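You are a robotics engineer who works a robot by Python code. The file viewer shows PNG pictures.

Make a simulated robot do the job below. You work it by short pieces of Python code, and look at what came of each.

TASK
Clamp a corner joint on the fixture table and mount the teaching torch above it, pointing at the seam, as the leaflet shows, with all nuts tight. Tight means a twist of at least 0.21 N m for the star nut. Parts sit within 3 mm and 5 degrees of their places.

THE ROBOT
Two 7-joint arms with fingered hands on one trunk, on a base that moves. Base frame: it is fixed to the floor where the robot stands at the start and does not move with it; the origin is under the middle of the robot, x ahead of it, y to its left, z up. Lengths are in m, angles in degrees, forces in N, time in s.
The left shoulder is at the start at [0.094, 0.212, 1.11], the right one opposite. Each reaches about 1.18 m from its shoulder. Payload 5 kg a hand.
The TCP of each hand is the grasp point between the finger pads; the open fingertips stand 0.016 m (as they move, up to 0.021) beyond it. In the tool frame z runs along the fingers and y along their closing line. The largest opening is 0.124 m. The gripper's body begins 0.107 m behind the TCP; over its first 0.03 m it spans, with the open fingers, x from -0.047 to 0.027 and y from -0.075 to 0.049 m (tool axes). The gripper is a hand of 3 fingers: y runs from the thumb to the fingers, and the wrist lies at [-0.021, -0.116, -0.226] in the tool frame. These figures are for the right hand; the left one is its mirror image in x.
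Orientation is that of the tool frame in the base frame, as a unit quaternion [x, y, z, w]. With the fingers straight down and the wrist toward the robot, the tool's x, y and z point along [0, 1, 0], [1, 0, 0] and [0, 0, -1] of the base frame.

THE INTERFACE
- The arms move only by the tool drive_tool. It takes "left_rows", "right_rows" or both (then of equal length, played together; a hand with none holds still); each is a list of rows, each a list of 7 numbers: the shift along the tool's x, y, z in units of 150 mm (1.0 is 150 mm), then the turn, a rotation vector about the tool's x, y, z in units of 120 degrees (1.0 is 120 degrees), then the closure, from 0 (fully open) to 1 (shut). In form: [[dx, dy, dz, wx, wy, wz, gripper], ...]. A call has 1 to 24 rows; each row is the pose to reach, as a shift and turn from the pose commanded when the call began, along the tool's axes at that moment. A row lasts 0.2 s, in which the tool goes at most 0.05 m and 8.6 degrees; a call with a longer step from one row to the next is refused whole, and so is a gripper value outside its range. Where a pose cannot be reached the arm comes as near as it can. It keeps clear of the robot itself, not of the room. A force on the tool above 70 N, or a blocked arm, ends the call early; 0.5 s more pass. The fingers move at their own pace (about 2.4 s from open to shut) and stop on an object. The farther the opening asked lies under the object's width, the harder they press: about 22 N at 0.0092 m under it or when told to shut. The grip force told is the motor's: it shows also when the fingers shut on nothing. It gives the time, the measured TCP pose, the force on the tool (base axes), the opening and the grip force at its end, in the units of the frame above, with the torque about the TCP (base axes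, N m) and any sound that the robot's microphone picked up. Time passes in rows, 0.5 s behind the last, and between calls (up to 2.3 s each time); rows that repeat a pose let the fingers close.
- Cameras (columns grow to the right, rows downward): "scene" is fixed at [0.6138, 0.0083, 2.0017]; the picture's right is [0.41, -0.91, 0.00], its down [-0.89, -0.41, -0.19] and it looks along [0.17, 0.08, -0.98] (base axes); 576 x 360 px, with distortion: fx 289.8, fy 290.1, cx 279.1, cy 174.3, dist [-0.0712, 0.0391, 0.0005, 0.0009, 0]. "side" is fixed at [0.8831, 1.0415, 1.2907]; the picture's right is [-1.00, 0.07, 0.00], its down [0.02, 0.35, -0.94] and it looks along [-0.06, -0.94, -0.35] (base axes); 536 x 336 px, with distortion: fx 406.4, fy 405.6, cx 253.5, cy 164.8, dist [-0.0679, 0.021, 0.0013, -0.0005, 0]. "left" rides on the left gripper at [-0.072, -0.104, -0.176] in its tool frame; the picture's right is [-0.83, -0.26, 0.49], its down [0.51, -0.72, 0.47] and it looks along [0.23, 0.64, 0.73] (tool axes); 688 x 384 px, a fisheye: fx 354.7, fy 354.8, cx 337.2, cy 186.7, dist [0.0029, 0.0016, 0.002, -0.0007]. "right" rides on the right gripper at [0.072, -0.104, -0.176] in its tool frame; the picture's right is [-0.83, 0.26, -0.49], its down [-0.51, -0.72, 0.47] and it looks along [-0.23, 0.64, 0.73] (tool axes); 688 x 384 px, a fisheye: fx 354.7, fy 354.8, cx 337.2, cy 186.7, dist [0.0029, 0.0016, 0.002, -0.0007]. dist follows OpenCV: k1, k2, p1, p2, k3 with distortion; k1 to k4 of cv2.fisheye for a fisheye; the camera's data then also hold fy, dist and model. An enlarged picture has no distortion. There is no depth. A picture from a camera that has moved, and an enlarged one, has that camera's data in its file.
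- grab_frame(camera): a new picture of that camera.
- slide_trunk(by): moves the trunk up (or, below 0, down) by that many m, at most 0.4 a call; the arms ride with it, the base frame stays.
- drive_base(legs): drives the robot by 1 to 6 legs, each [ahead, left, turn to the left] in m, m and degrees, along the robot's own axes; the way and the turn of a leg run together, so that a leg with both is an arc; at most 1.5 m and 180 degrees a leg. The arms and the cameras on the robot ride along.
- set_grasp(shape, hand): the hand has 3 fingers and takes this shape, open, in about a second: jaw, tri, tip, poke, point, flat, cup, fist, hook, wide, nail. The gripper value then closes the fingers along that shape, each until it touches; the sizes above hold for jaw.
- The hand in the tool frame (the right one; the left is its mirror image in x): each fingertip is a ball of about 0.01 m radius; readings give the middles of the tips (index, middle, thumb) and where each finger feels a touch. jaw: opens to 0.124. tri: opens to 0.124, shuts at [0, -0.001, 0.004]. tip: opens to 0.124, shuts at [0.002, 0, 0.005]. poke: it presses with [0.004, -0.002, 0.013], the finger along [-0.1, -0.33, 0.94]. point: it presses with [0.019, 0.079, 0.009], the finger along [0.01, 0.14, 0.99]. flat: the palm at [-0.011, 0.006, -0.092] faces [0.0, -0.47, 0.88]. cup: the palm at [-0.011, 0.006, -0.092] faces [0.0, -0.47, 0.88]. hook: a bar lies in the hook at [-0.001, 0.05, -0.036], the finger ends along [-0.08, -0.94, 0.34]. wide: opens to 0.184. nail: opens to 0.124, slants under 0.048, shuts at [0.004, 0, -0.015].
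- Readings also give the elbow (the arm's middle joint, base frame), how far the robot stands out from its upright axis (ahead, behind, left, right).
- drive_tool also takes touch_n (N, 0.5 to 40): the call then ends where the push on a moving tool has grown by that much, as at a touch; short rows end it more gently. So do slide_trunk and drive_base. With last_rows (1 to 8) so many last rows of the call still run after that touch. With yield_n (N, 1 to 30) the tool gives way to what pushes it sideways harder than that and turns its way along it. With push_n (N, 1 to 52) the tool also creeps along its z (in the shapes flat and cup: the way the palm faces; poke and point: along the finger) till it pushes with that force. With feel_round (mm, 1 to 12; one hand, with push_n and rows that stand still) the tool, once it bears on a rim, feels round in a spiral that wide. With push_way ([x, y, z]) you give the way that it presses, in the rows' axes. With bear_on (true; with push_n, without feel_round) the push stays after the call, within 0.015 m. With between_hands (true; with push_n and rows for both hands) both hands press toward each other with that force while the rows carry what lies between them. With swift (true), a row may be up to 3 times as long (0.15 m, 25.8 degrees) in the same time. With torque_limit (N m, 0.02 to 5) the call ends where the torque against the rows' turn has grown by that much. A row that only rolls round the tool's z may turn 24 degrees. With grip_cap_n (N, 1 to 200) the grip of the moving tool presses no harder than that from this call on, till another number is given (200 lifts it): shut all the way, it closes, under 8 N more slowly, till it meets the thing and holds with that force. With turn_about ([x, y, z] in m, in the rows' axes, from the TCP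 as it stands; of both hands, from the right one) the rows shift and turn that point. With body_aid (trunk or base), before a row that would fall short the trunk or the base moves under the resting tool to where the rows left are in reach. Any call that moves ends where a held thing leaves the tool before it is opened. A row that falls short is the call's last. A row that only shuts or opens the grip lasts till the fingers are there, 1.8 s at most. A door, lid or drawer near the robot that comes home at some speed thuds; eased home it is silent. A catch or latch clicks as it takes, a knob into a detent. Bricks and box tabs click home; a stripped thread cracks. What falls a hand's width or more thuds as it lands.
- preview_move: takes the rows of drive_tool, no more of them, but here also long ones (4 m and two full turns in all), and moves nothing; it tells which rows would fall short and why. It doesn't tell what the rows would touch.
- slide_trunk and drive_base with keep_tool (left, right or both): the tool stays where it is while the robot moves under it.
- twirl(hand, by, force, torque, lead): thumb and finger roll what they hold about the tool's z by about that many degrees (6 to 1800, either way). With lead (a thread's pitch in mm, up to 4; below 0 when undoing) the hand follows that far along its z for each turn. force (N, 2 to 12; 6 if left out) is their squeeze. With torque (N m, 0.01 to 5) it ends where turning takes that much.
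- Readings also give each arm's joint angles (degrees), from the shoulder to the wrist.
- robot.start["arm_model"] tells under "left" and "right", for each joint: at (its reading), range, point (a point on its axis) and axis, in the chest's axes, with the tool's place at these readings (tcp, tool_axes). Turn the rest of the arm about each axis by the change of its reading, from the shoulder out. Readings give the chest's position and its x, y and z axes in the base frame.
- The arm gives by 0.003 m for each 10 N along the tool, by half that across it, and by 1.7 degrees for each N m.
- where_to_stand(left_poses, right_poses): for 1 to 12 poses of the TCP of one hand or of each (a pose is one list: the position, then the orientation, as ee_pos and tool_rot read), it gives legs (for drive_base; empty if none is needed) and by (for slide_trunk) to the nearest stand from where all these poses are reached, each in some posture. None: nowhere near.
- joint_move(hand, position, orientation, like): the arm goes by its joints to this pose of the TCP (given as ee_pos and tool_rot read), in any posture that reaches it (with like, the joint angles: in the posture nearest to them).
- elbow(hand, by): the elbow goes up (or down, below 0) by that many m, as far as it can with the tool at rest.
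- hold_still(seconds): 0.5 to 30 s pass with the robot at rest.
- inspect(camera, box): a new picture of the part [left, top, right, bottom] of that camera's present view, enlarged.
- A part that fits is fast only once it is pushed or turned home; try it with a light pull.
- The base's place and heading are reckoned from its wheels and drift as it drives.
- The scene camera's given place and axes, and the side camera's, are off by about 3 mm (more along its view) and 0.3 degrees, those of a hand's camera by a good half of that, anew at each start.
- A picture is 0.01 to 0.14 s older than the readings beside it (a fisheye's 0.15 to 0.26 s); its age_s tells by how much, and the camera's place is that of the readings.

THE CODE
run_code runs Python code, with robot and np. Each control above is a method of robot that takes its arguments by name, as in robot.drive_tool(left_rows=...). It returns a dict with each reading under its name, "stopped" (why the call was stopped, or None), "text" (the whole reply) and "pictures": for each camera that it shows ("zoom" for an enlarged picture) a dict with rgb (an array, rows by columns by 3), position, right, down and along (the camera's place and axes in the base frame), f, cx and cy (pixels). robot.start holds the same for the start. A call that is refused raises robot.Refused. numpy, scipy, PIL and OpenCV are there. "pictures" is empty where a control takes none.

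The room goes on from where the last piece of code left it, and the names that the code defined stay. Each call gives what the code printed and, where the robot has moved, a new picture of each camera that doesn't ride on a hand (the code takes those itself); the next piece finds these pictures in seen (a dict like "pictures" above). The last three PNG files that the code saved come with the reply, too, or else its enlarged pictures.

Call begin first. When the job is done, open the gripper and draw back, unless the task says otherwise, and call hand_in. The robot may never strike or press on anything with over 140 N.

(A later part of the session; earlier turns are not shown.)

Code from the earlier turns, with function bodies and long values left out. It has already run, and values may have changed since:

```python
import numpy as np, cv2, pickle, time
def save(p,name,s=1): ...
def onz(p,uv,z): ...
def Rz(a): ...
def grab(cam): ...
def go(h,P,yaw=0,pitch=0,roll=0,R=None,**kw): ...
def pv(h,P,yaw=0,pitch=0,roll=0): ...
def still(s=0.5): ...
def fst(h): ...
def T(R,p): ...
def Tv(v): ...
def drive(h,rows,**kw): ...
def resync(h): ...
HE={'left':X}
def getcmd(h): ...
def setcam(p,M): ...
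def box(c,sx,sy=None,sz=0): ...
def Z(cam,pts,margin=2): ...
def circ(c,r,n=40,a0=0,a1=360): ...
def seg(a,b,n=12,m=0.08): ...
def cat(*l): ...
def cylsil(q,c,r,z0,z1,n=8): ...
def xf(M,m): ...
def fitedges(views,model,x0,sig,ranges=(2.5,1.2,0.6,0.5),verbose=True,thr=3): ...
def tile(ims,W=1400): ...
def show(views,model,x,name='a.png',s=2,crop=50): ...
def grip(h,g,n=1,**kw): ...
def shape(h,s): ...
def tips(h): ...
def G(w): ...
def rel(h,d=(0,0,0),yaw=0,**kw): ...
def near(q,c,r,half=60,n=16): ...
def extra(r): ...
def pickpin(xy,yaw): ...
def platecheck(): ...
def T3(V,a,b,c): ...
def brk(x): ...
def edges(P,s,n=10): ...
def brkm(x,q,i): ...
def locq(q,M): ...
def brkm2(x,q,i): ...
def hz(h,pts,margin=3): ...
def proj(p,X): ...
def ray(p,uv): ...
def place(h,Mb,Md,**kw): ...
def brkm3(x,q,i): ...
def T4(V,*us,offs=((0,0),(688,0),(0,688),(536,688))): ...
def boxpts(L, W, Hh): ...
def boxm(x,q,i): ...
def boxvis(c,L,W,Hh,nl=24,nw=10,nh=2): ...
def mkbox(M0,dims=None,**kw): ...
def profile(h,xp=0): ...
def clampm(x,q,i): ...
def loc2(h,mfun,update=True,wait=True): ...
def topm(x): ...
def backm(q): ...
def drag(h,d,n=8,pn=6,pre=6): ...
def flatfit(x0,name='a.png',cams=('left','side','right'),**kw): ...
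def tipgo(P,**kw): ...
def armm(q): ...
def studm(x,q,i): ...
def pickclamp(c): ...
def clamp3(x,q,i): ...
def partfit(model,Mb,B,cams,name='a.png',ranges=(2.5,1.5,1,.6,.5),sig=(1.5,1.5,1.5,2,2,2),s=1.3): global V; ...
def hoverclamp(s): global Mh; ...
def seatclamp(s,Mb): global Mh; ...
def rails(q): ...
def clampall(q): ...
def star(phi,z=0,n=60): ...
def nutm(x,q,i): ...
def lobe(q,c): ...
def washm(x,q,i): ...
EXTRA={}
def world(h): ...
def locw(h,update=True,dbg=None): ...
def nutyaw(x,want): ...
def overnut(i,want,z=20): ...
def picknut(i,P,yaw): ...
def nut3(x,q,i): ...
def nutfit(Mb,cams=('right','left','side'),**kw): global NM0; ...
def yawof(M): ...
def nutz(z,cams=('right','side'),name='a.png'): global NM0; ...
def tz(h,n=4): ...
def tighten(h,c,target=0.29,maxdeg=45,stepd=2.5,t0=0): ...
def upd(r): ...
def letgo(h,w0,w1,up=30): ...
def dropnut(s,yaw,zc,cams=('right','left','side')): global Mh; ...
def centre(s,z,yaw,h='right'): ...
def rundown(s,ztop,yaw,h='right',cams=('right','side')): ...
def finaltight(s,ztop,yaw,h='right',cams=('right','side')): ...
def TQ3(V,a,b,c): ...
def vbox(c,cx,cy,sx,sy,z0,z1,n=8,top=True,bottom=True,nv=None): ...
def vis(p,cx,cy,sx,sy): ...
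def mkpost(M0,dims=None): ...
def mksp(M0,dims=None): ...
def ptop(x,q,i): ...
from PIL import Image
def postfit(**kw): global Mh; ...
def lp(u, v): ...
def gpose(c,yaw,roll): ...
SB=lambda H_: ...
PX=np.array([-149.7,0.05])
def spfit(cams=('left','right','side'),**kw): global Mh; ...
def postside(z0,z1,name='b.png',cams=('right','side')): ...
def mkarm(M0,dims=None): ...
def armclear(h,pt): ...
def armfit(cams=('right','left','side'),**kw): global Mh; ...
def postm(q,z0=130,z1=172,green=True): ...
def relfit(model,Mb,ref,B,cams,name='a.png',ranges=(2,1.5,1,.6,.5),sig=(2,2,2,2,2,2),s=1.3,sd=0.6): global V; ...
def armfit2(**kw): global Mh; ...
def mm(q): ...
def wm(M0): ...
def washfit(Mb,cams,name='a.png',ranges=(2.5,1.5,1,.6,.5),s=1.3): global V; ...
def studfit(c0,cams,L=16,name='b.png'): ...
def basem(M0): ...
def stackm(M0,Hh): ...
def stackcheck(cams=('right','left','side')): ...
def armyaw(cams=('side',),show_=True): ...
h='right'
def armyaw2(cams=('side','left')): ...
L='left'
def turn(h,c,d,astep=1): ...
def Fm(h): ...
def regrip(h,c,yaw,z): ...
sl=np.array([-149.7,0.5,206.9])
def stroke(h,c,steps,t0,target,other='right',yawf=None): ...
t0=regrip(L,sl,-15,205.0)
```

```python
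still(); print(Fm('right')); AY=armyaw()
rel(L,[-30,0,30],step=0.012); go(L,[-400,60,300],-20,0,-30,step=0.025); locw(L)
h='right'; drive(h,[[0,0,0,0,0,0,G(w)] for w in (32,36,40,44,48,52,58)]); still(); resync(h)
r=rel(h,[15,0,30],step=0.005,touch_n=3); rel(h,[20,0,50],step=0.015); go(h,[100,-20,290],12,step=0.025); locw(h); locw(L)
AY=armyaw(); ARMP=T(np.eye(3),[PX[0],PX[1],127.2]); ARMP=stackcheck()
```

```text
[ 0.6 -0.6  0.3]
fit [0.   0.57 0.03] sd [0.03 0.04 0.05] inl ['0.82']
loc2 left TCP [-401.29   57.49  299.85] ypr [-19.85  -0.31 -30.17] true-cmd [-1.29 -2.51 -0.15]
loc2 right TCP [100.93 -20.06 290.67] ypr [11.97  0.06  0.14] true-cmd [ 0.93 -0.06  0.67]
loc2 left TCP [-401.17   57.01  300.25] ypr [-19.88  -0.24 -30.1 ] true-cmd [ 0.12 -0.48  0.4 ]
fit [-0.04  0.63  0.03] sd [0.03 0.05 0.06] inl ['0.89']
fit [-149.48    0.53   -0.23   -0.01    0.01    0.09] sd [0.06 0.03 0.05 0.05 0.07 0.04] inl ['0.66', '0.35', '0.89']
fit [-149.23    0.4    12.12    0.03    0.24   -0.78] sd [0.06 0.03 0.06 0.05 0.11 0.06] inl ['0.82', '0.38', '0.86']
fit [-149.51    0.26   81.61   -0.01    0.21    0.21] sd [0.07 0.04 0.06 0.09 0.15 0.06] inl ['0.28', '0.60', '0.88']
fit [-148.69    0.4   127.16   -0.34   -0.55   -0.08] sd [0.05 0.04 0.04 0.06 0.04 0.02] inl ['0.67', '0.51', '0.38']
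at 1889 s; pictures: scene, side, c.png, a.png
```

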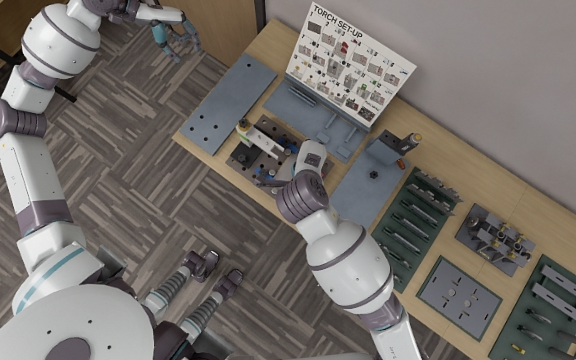

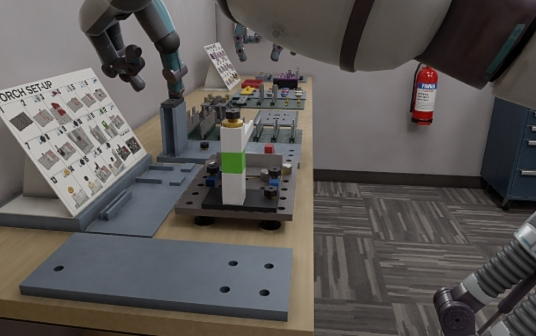

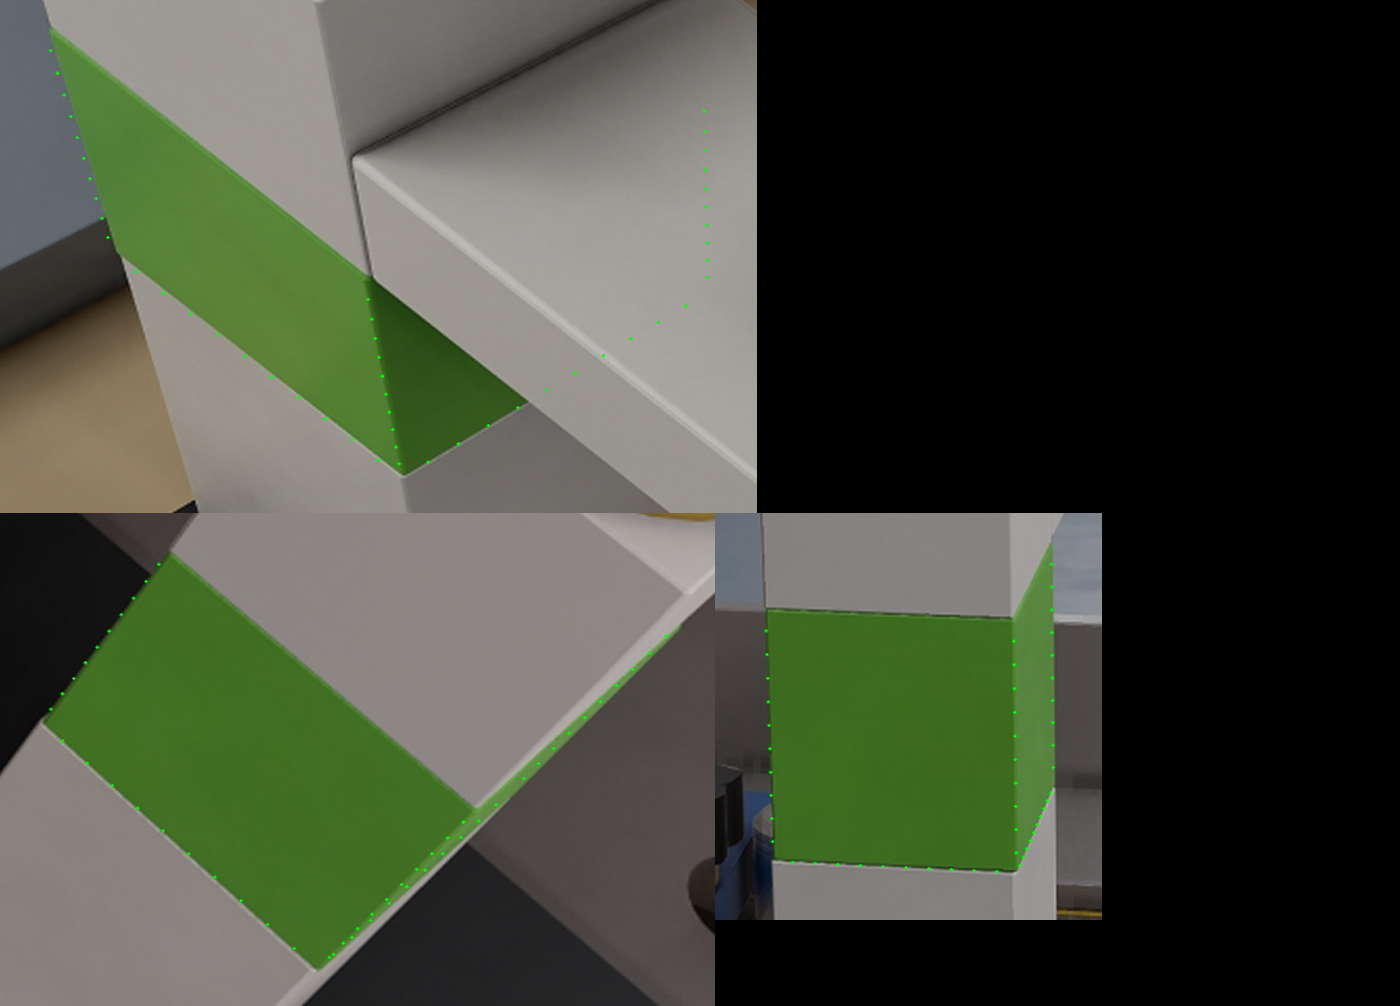

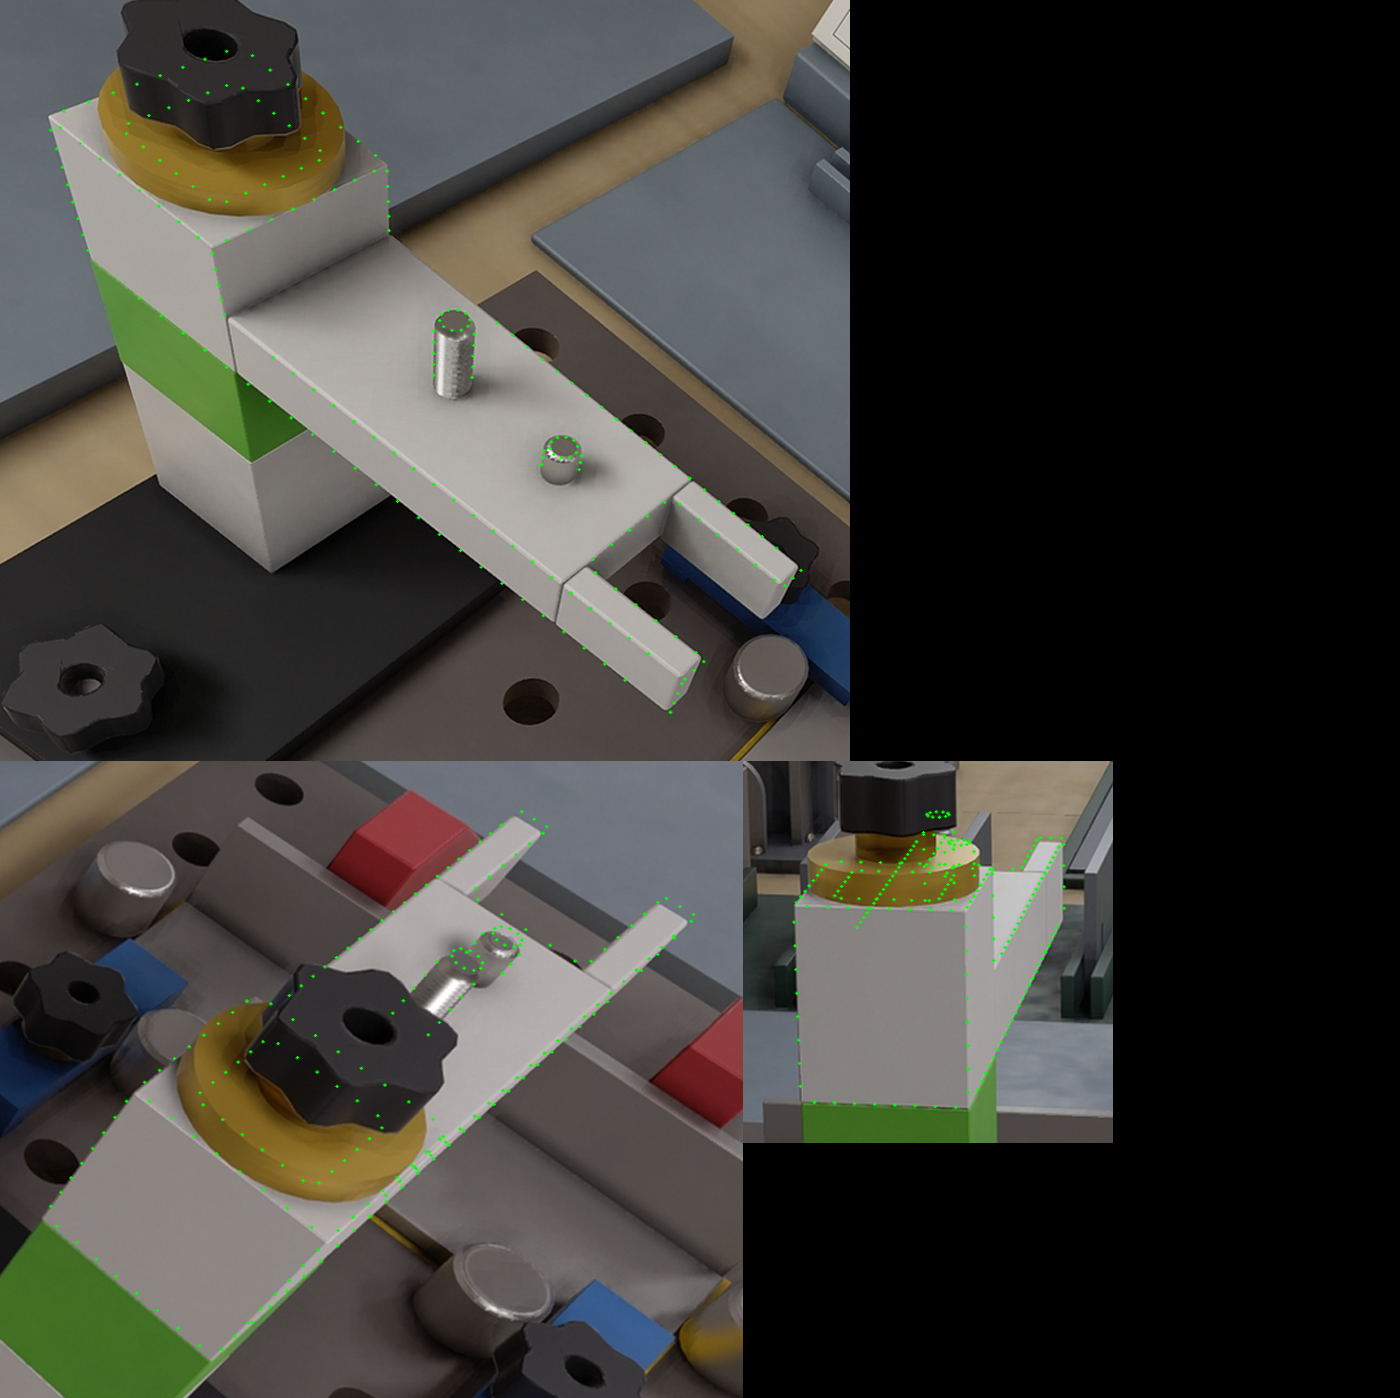

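```python
ARMP=T(Rz(-0.04),[PX[0],0.35,127.1])
go(h,[420,60,260],20,step=0.025); locw(h,dbg='c.png'); fst(h)
TB=box([330,270,120],100,35,150)
V=[Z(c,TB) for c in('right','left','scene','side')]
save(V[0],'a.png',2)
tile([Image.fromarray(np.asarray(q['rgb']).astype(np.uint8)) for q in V[1:]]) if False else None
W=Image.new('RGB',(688+576+536,700)); x0=0
for q in V[1:]:
    im=Image.fromarray(np.asarray(q['rgb']).astype(np.uint8)); W.paste(im,(x0,0)); x0+=im.size[0]; print(im.size)
W.save('b.png')
```

```text
loc2 right TCP [420.38  60.03 261.55] ypr [19.85 -0.02  0.04] true-cmd [0.38 0.03 1.55]
r t 1892.7 P [420.5  58.6 262.6] ypr [19.72  0.07 -0.09] F [-0.7 -0.6 -0.1] T [-0.01 -0.   -0.01] w 0.0554 gf 0.1
(688, 688)
(576, 358)
(536, 332)
at 1893 s; pictures: scene, side, c.png, a.png, b.png
```

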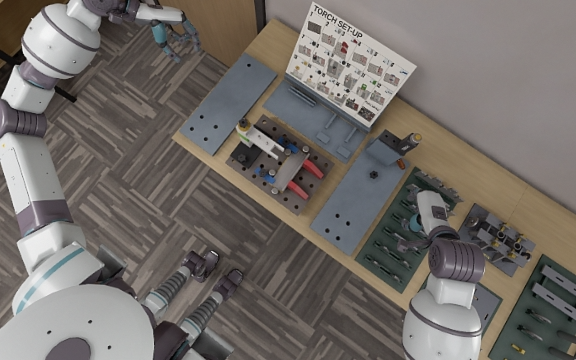

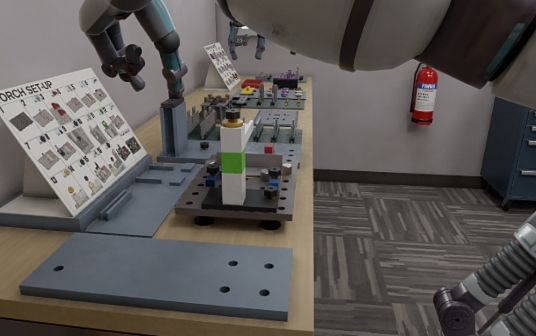

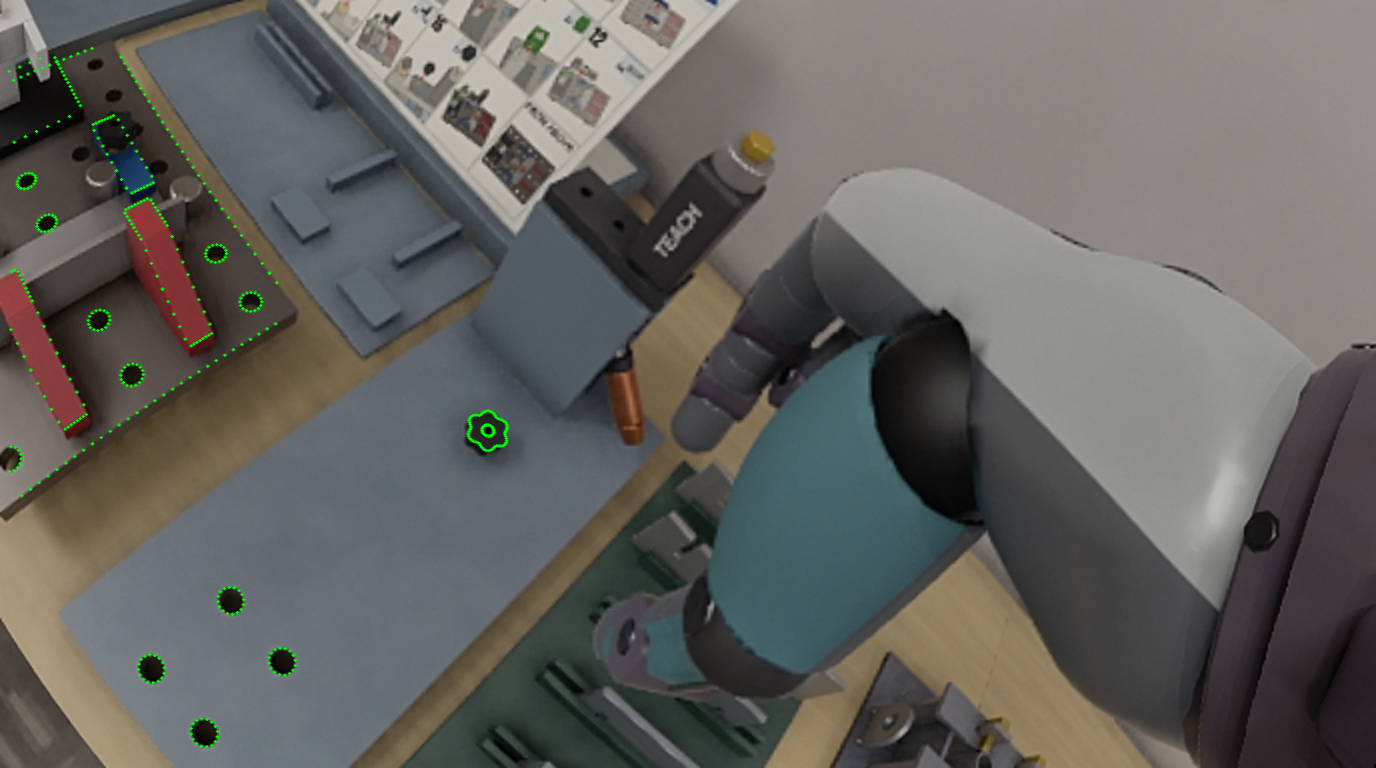

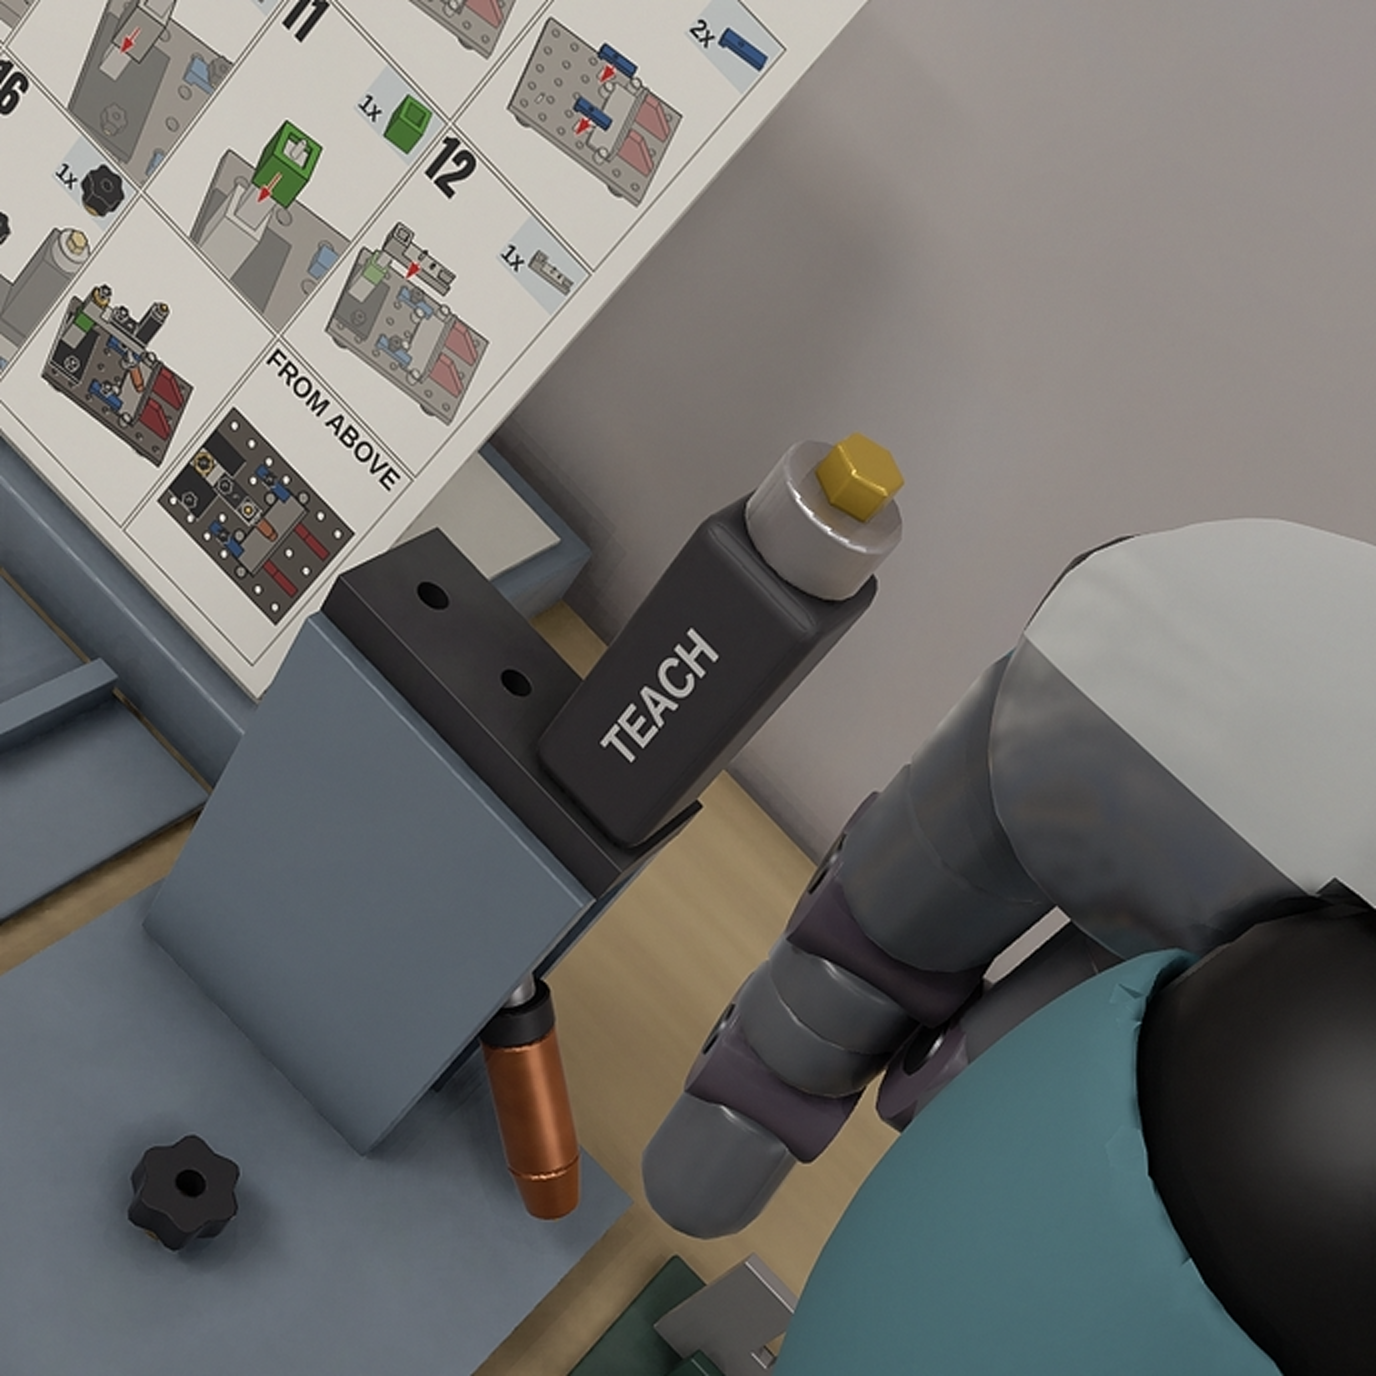

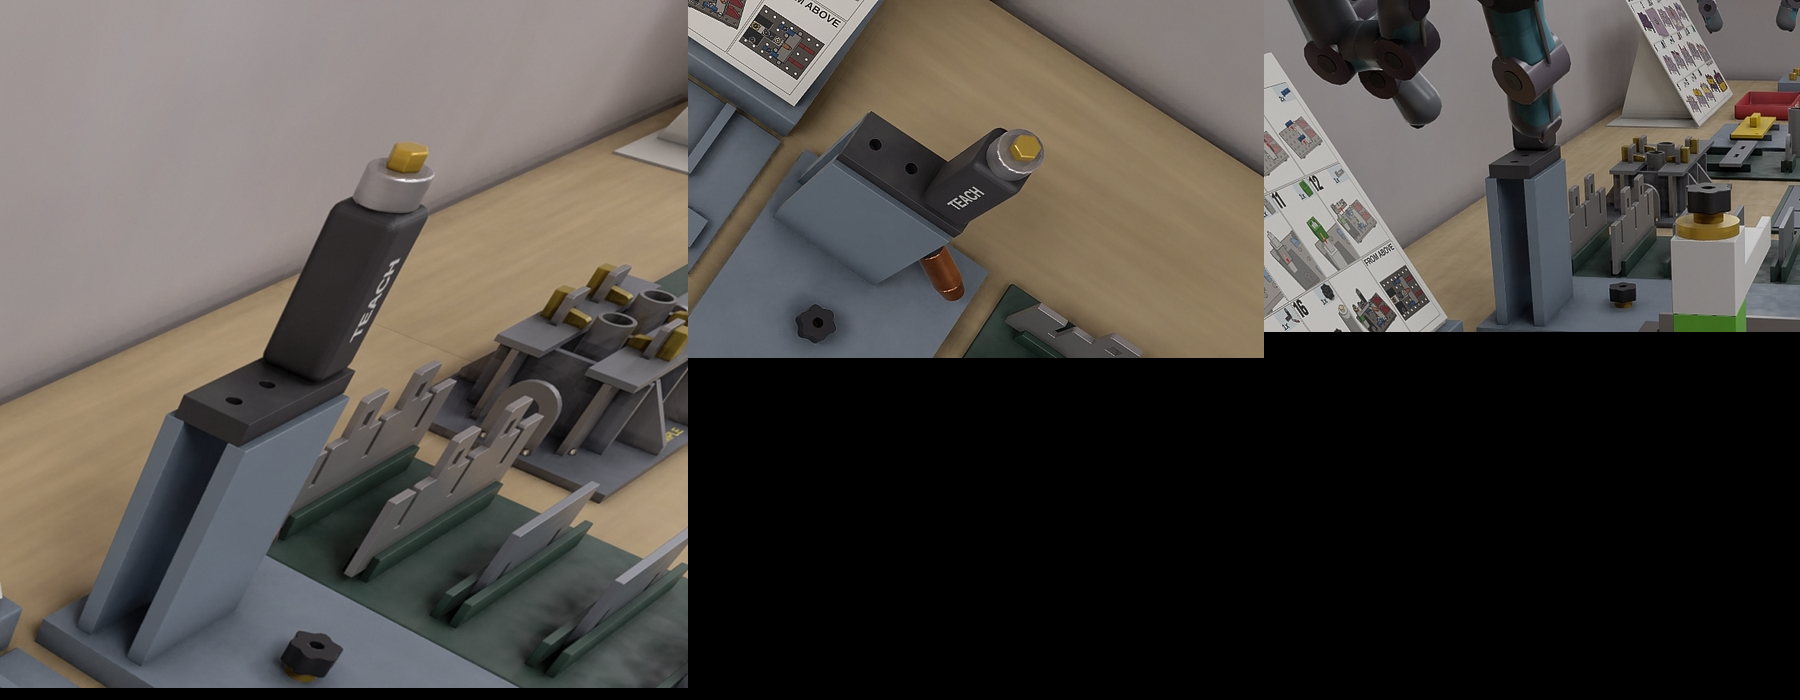

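```python
def tri3(obs):
    A=np.zeros((3,3)); b=np.zeros(3); R_=[]
    for q,uv in obs:
        p=onz(q,np.array([uv],float),0)[0]; o=np.array(q['position'],float); d=(p-o)/np.linalg.norm(p-o); M=np.eye(3)-np.outer(d,d); A+=M; b+=M@o; R_.append((M,o))
    X=np.linalg.solve(A,b); return np.round(X,1),round(max(np.linalg.norm(M@(X-o)) for M,o in R_),1)
R_,L_,S_=V[:3]
pts={'h1':[(R_,(216,297.5)),(L_,(234,401)),(S_,(187,145))],'h2':[(R_,(257.5,341.5)),(L_,(267,384)),(S_,(223,169))],
'nl':[(R_,(170.5,288)),(L_,(250,419))],'fl':[(R_,(218.5,264)),(L_,(184,396)),(S_,(181,111))],'nlb':[(R_,(160,305)),(L_,(240,446))],
'nr':[(R_,(308.5,434)),(L_,(355,371))],'hex':[(R_,(434,231.5)),(L_,(411,149)),(S_,(338,146))],'tip':[(R_,(276,602)),(S_,(265,292))],
'bodynlb':[(R_,(269,380)),(L_,(314,381))],'bodynlt':[(R_,(354,266)),(L_,(388,224))],'collar':[(R_,(260,517)),(S_,(246,259))]}
for k,v in pts.items(): print(k,tri3(v))
```

```text
h1 (array([262.6, 274.7, 132.3]), np.float64(0.5))
h2 (array([294.6, 274.7, 132.4]), np.float64(0.4))
nl (array([246.8, 254.9, 133.8]), np.float64(1.2))
fl (array([245.5, 295.4, 131.6]), np.float64(0.6))
nlb (array([246.2, 253.8, 119.2]), np.float64(0.0))
nr (array([349.8, 253.8, 132.6]), np.float64(0.0))
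hex (array([330.1, 274.8, 249.6]), np.float64(0.3))
tip (array([404.3, 276.1, -15.2]), np.float64(0.1))
bodynlb (array([315.3, 259.2, 134.2]), np.float64(0.4))
bodynlt (array([314.7, 261.4, 219. ]), np.float64(1.5))
collar (array([360.9, 259.7,  53.4]), np.float64(1.2))
at 1893 s; pictures: none, as the robot has not moved
```

```python
def mktorch(M0,dims=None,nozzle=False,h2=True):
    def m(x,q,i):
        x0,x1,W,th,xh,rh,xb,rc,zc,zb=x[6:] if dims is None else dims; M=Tv(x[:6]); ql=locq(q,M); c=locq(q,M0)['position']; a=W/2
        v=vis(c,35.5,0,104,42)
        L=[seg([x0,-a,th],[x1,-a,th],20),seg([x0,-a,th],[x0,a,th],10),seg([x0,a,th],[22,a,th],8),circ([0,0,th],rh,16),circ([xh,0,th],rh,16)]
        if v[0]: L+=[seg([x0,-a,0],[x1,-a,0],20),seg([x0,-a,0],[x0,-a,th],3),seg([x1,-a,0],[x1,-a,th],3)]
        if v[3]: L+=[seg([x0,-a,0],[x0,a,0],10),seg([x0,a,0],[x0,a,th],3)]
        if v[1]: L+=[seg([x1,-a,0],[x1,a,0],10),seg([x1,-a,th],[x1,a,th],10)]
        L+=[cylsil(ql,[xb,0],rc,zb+2,zc-2,6),near(ql,[xb,0,zb],rc,70),circ([xb,0,zc],rc-0.5,24)]
        return xf(M,cat(*L))
    return m
x0=np.array([262.6,274.7,118.4,0,0,0,-16.5,87.5,42,14,32,4.5,68,15,120,104]); M0=Tv(x0[:6])
TBX=np.array([[x,y,z] for x in(-22,92) for y in(-25,25) for z in(-5,135)])
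V=[Z(c,xf(M0,(TBX,TBX))[0]) for c in('right','left','scene')]
x=fitedges(V,mktorch(M0),x0,[1,1,1,.1,.1,1,1,1,1,1,.5,.3,1,1,2,2],ranges=(3,2,1.5,1,.6,.5)); show(V,mktorch(M0),x,'a.png',s=1.3); TOR=x.copy(); TD=x[6:]
Pg,Rg=gpose([TOR[0]+68,TOR[1],TOR[2]+75],0,40); print(Pg,pv(h,Pg,0,0,40),pv(h,Pg+[45,0,15],0,0,40),pv(h,[-16,0,228],0,0,40),pv(h,[20,0,280],0,0,40))
```

```text
fit [262.49 275.02 118.87  -0.02  -0.03   0.08 -16.89  88.66  41.85  13.46  31.92   4.41  68.11  16.01 121.01 105.59] sd [0.07 0.05 0.06 0.04 0.06 0.06 0.08 0.08 0.09 0.06 0.12 0.04 0.13 0.04 0.11 0.1 ] inl ['0.83', '0.80', '0.84']
[333.3869 275.8223 197.3124] every row is in reach
right fingertips at the last pose, as now bent (base frame): [[1.086, -0.27, 1.099], [1.034, -0.311, 1.138], [1.009, -0.256, 1.099]] every row is in reach
right fingertips at the last pose, as now bent (base frame): [[1.077, -0.314, 1.115], [1.025, -0.355, 1.153], [1.0, -0.301, 1.115]] every row is in reach
right fingertips at the last pose, as now bent (base frame): [[0.882, 0.126, 1.128], [0.83, 0.084, 1.167], [0.805, 0.139, 1.128]] every row is in reach
right fingertips at the last pose, as now bent (base frame): [[0.875, 0.091, 1.18], [0.823, 0.049, 1.219], [0.798, 0.104, 1.18]]
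at 1893 s; pictures: scene, side, a.png
```

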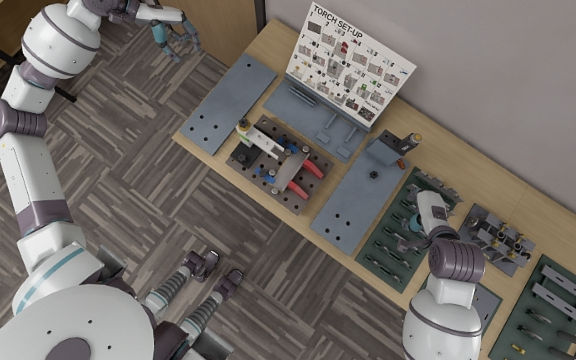

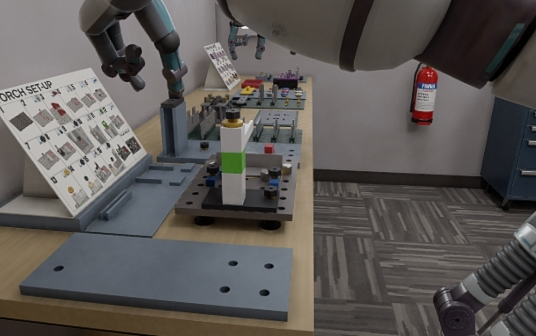

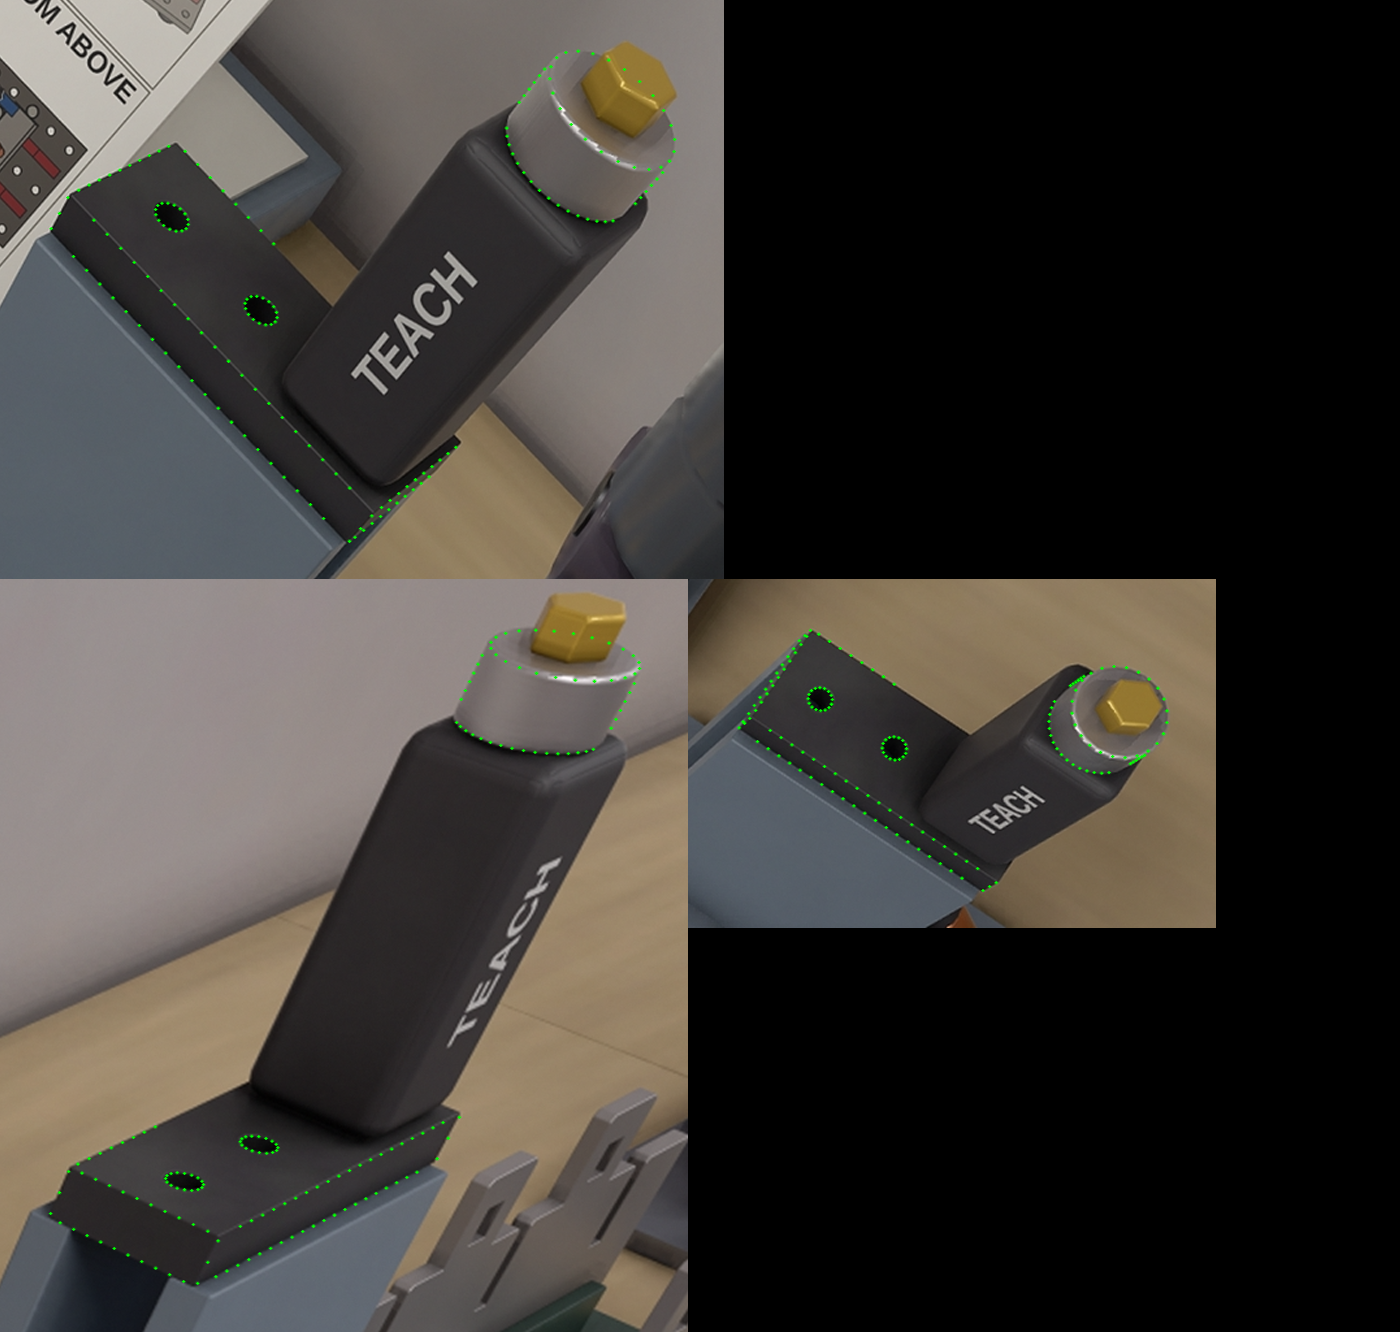

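```python
MT=Tv(TOR[:6]); shape(h,'tri'); grip(h,G(54),2)
Pg,Rg=gpose((MT@[68,0,70,1])[:3],TOR[5],40)
go(h,Pg-Rg[:,2]*110+[0,-60,0],R=Rg,step=0.02); go(h,Pg-Rg[:,2]*90,R=Rg,step=0.012); fst(h); still()
q=setcam(grab(h),getcmd(h)@HE[h]); EXTRA['torch']=mktorch(MT,TD)(TOR[:6],q,0)
locw(h,dbg='b.png'); print(tips(h))
Mb=partfit(mktorch(MT,TD),MT,TBX,('right','left'),s=1.3)
```

```text
r t 1899.6 P [389.8 274.8 262.6] ypr [ 0.25 -0.02 39.7 ] F [-0.6 -0.1 -0.5] T [ 0.01 -0.01  0.02] w 0.0541 gf 0.1
loc2 right TCP [389.52 275.44 261.7 ] ypr [ 0.36  0.07 39.78] true-cmd [-1.68 -0.58  0.4 ]
[[11.5, 36.9, 5.0], [-11.6, 37.3, 5.3], [0.6, -38.0, 2.2]]
fit [262.3  275.25 118.9    0.03  -0.     0.08] sd [0.05 0.05 0.03 0.04 0.03 0.07] inl ['0.62', '0.78']
at 1901 s; pictures: scene, side, b.png, a.png
```

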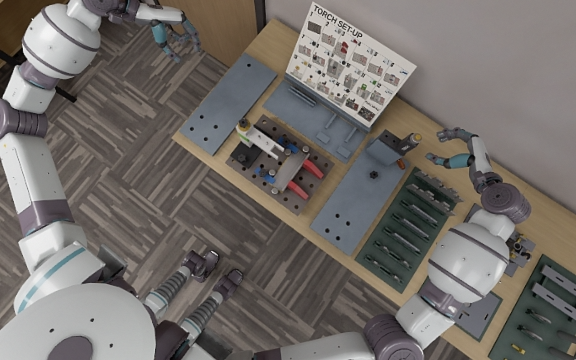

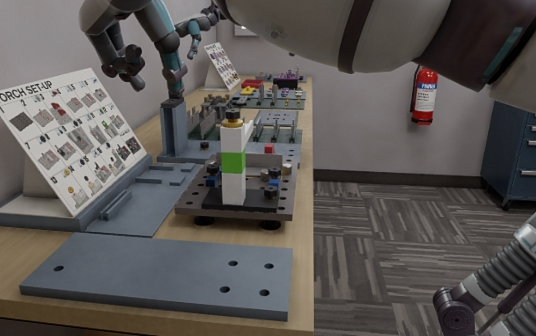

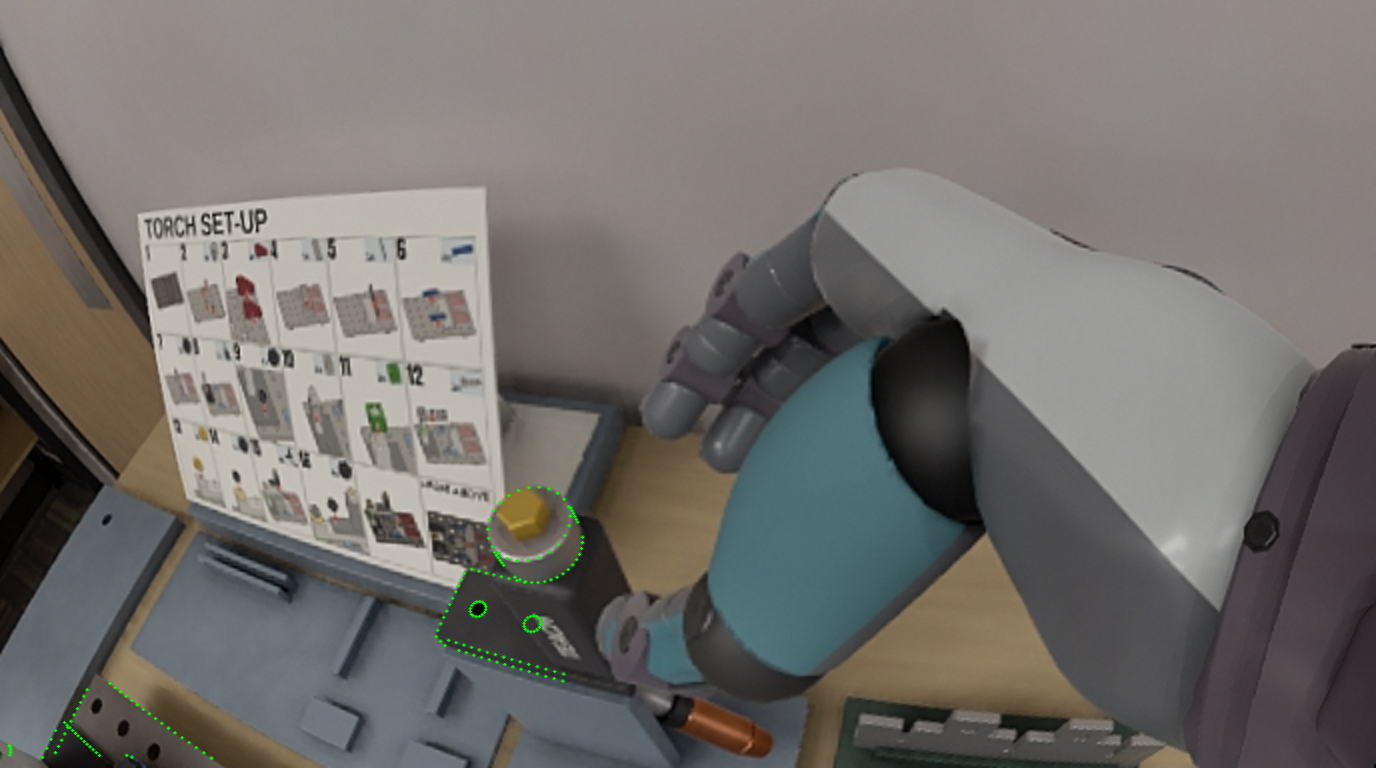

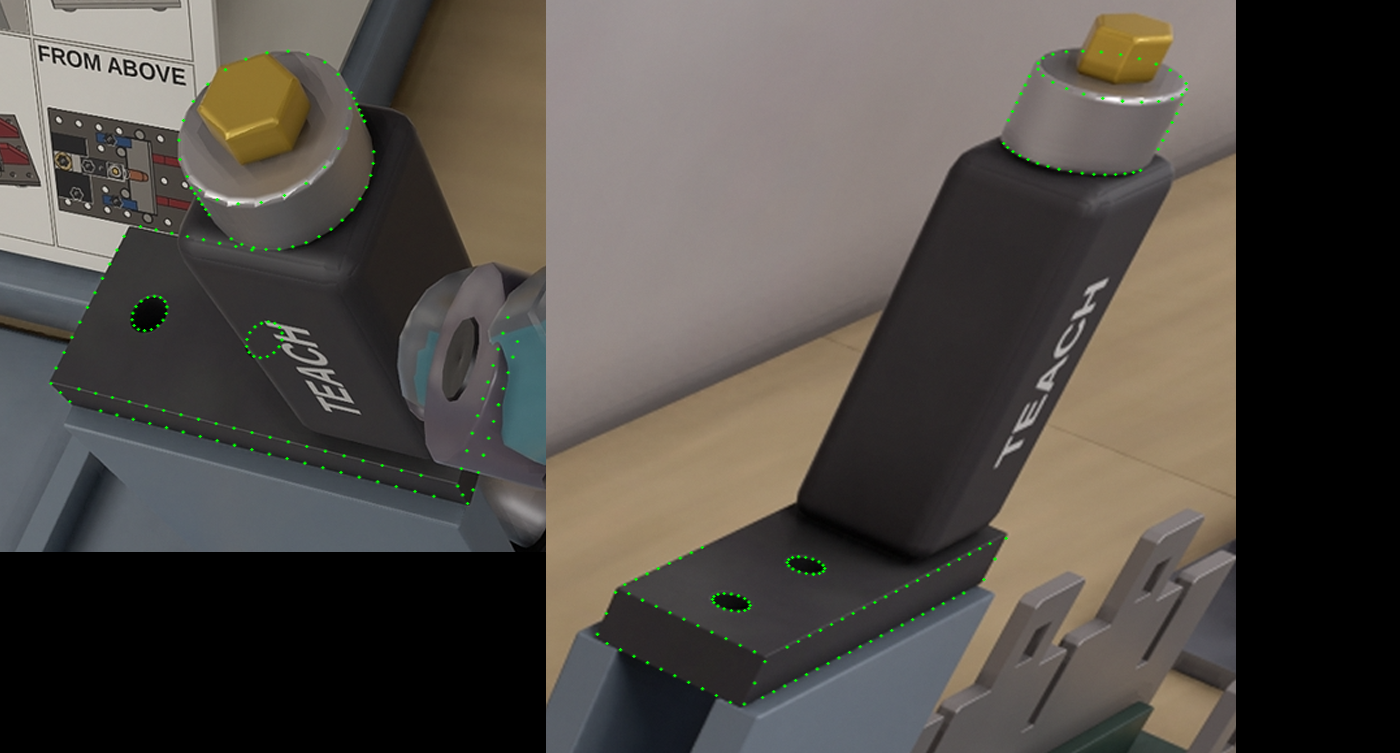

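```python
import inspect as _i
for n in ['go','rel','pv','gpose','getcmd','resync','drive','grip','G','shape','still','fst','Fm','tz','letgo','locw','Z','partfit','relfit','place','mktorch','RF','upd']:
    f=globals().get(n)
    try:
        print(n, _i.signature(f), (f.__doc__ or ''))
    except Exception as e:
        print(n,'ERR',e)
print(TD); print(TBX); print(TOR); print(MT)
print(list(EXTRA.keys()))
print(fst('right') if callable(fst) else None)
```

```text
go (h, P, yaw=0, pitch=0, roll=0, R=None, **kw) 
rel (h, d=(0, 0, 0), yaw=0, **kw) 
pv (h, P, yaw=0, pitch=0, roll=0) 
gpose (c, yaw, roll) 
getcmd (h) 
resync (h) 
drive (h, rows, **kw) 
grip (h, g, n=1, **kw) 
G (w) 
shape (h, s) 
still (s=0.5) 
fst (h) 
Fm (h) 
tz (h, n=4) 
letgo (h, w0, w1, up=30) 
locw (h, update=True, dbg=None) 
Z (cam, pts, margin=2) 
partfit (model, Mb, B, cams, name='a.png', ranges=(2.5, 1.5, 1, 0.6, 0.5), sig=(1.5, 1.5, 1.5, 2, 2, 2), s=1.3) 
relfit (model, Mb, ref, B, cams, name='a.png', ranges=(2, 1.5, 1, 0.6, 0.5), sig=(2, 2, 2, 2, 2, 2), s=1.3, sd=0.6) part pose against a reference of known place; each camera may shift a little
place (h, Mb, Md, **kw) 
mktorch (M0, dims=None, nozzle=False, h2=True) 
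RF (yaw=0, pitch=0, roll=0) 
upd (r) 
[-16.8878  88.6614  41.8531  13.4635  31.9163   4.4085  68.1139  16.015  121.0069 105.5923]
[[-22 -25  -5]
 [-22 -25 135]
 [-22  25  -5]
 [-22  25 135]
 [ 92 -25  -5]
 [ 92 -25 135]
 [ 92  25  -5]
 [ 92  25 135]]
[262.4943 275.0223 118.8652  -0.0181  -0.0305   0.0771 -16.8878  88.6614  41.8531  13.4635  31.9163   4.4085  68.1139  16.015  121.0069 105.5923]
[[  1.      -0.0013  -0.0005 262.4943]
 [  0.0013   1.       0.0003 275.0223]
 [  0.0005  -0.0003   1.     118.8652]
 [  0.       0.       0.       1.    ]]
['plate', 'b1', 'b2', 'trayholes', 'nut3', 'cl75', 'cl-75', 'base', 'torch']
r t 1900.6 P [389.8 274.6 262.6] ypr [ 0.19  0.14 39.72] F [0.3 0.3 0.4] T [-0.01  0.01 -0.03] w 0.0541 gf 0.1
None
at 1901 s; pictures: none, as the robot has not moved
```

```python
Pg,Rg=gpose((MT@[68,0,70,1])[:3],TOR[5],40)
print(Pg,Rg)
from PIL import Image
r=robot.grab_frame(camera='right'); Image.fromarray(r['pictures']['right']['rgb']).resize((1376,768)).save('a.png')
r=robot.grab_frame(camera='side'); Image.fromarray(r['pictures']['side']['rgb']).resize((1340,840)).save('b.png')
r=robot.grab_frame(camera='left'); Image.fromarray(r['pictures']['left']['rgb']).resize((1376,768)).save('c.png')
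import dis
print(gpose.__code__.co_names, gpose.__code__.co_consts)
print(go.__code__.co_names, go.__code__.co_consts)
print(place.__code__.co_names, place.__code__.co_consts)
```

```text
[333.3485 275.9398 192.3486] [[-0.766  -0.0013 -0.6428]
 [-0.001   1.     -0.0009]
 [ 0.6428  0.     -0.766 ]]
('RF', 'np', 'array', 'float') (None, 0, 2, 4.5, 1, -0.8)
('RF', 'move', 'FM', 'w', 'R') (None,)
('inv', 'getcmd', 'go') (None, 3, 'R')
at 1901 s; pictures: a.png, b.png, c.png
```

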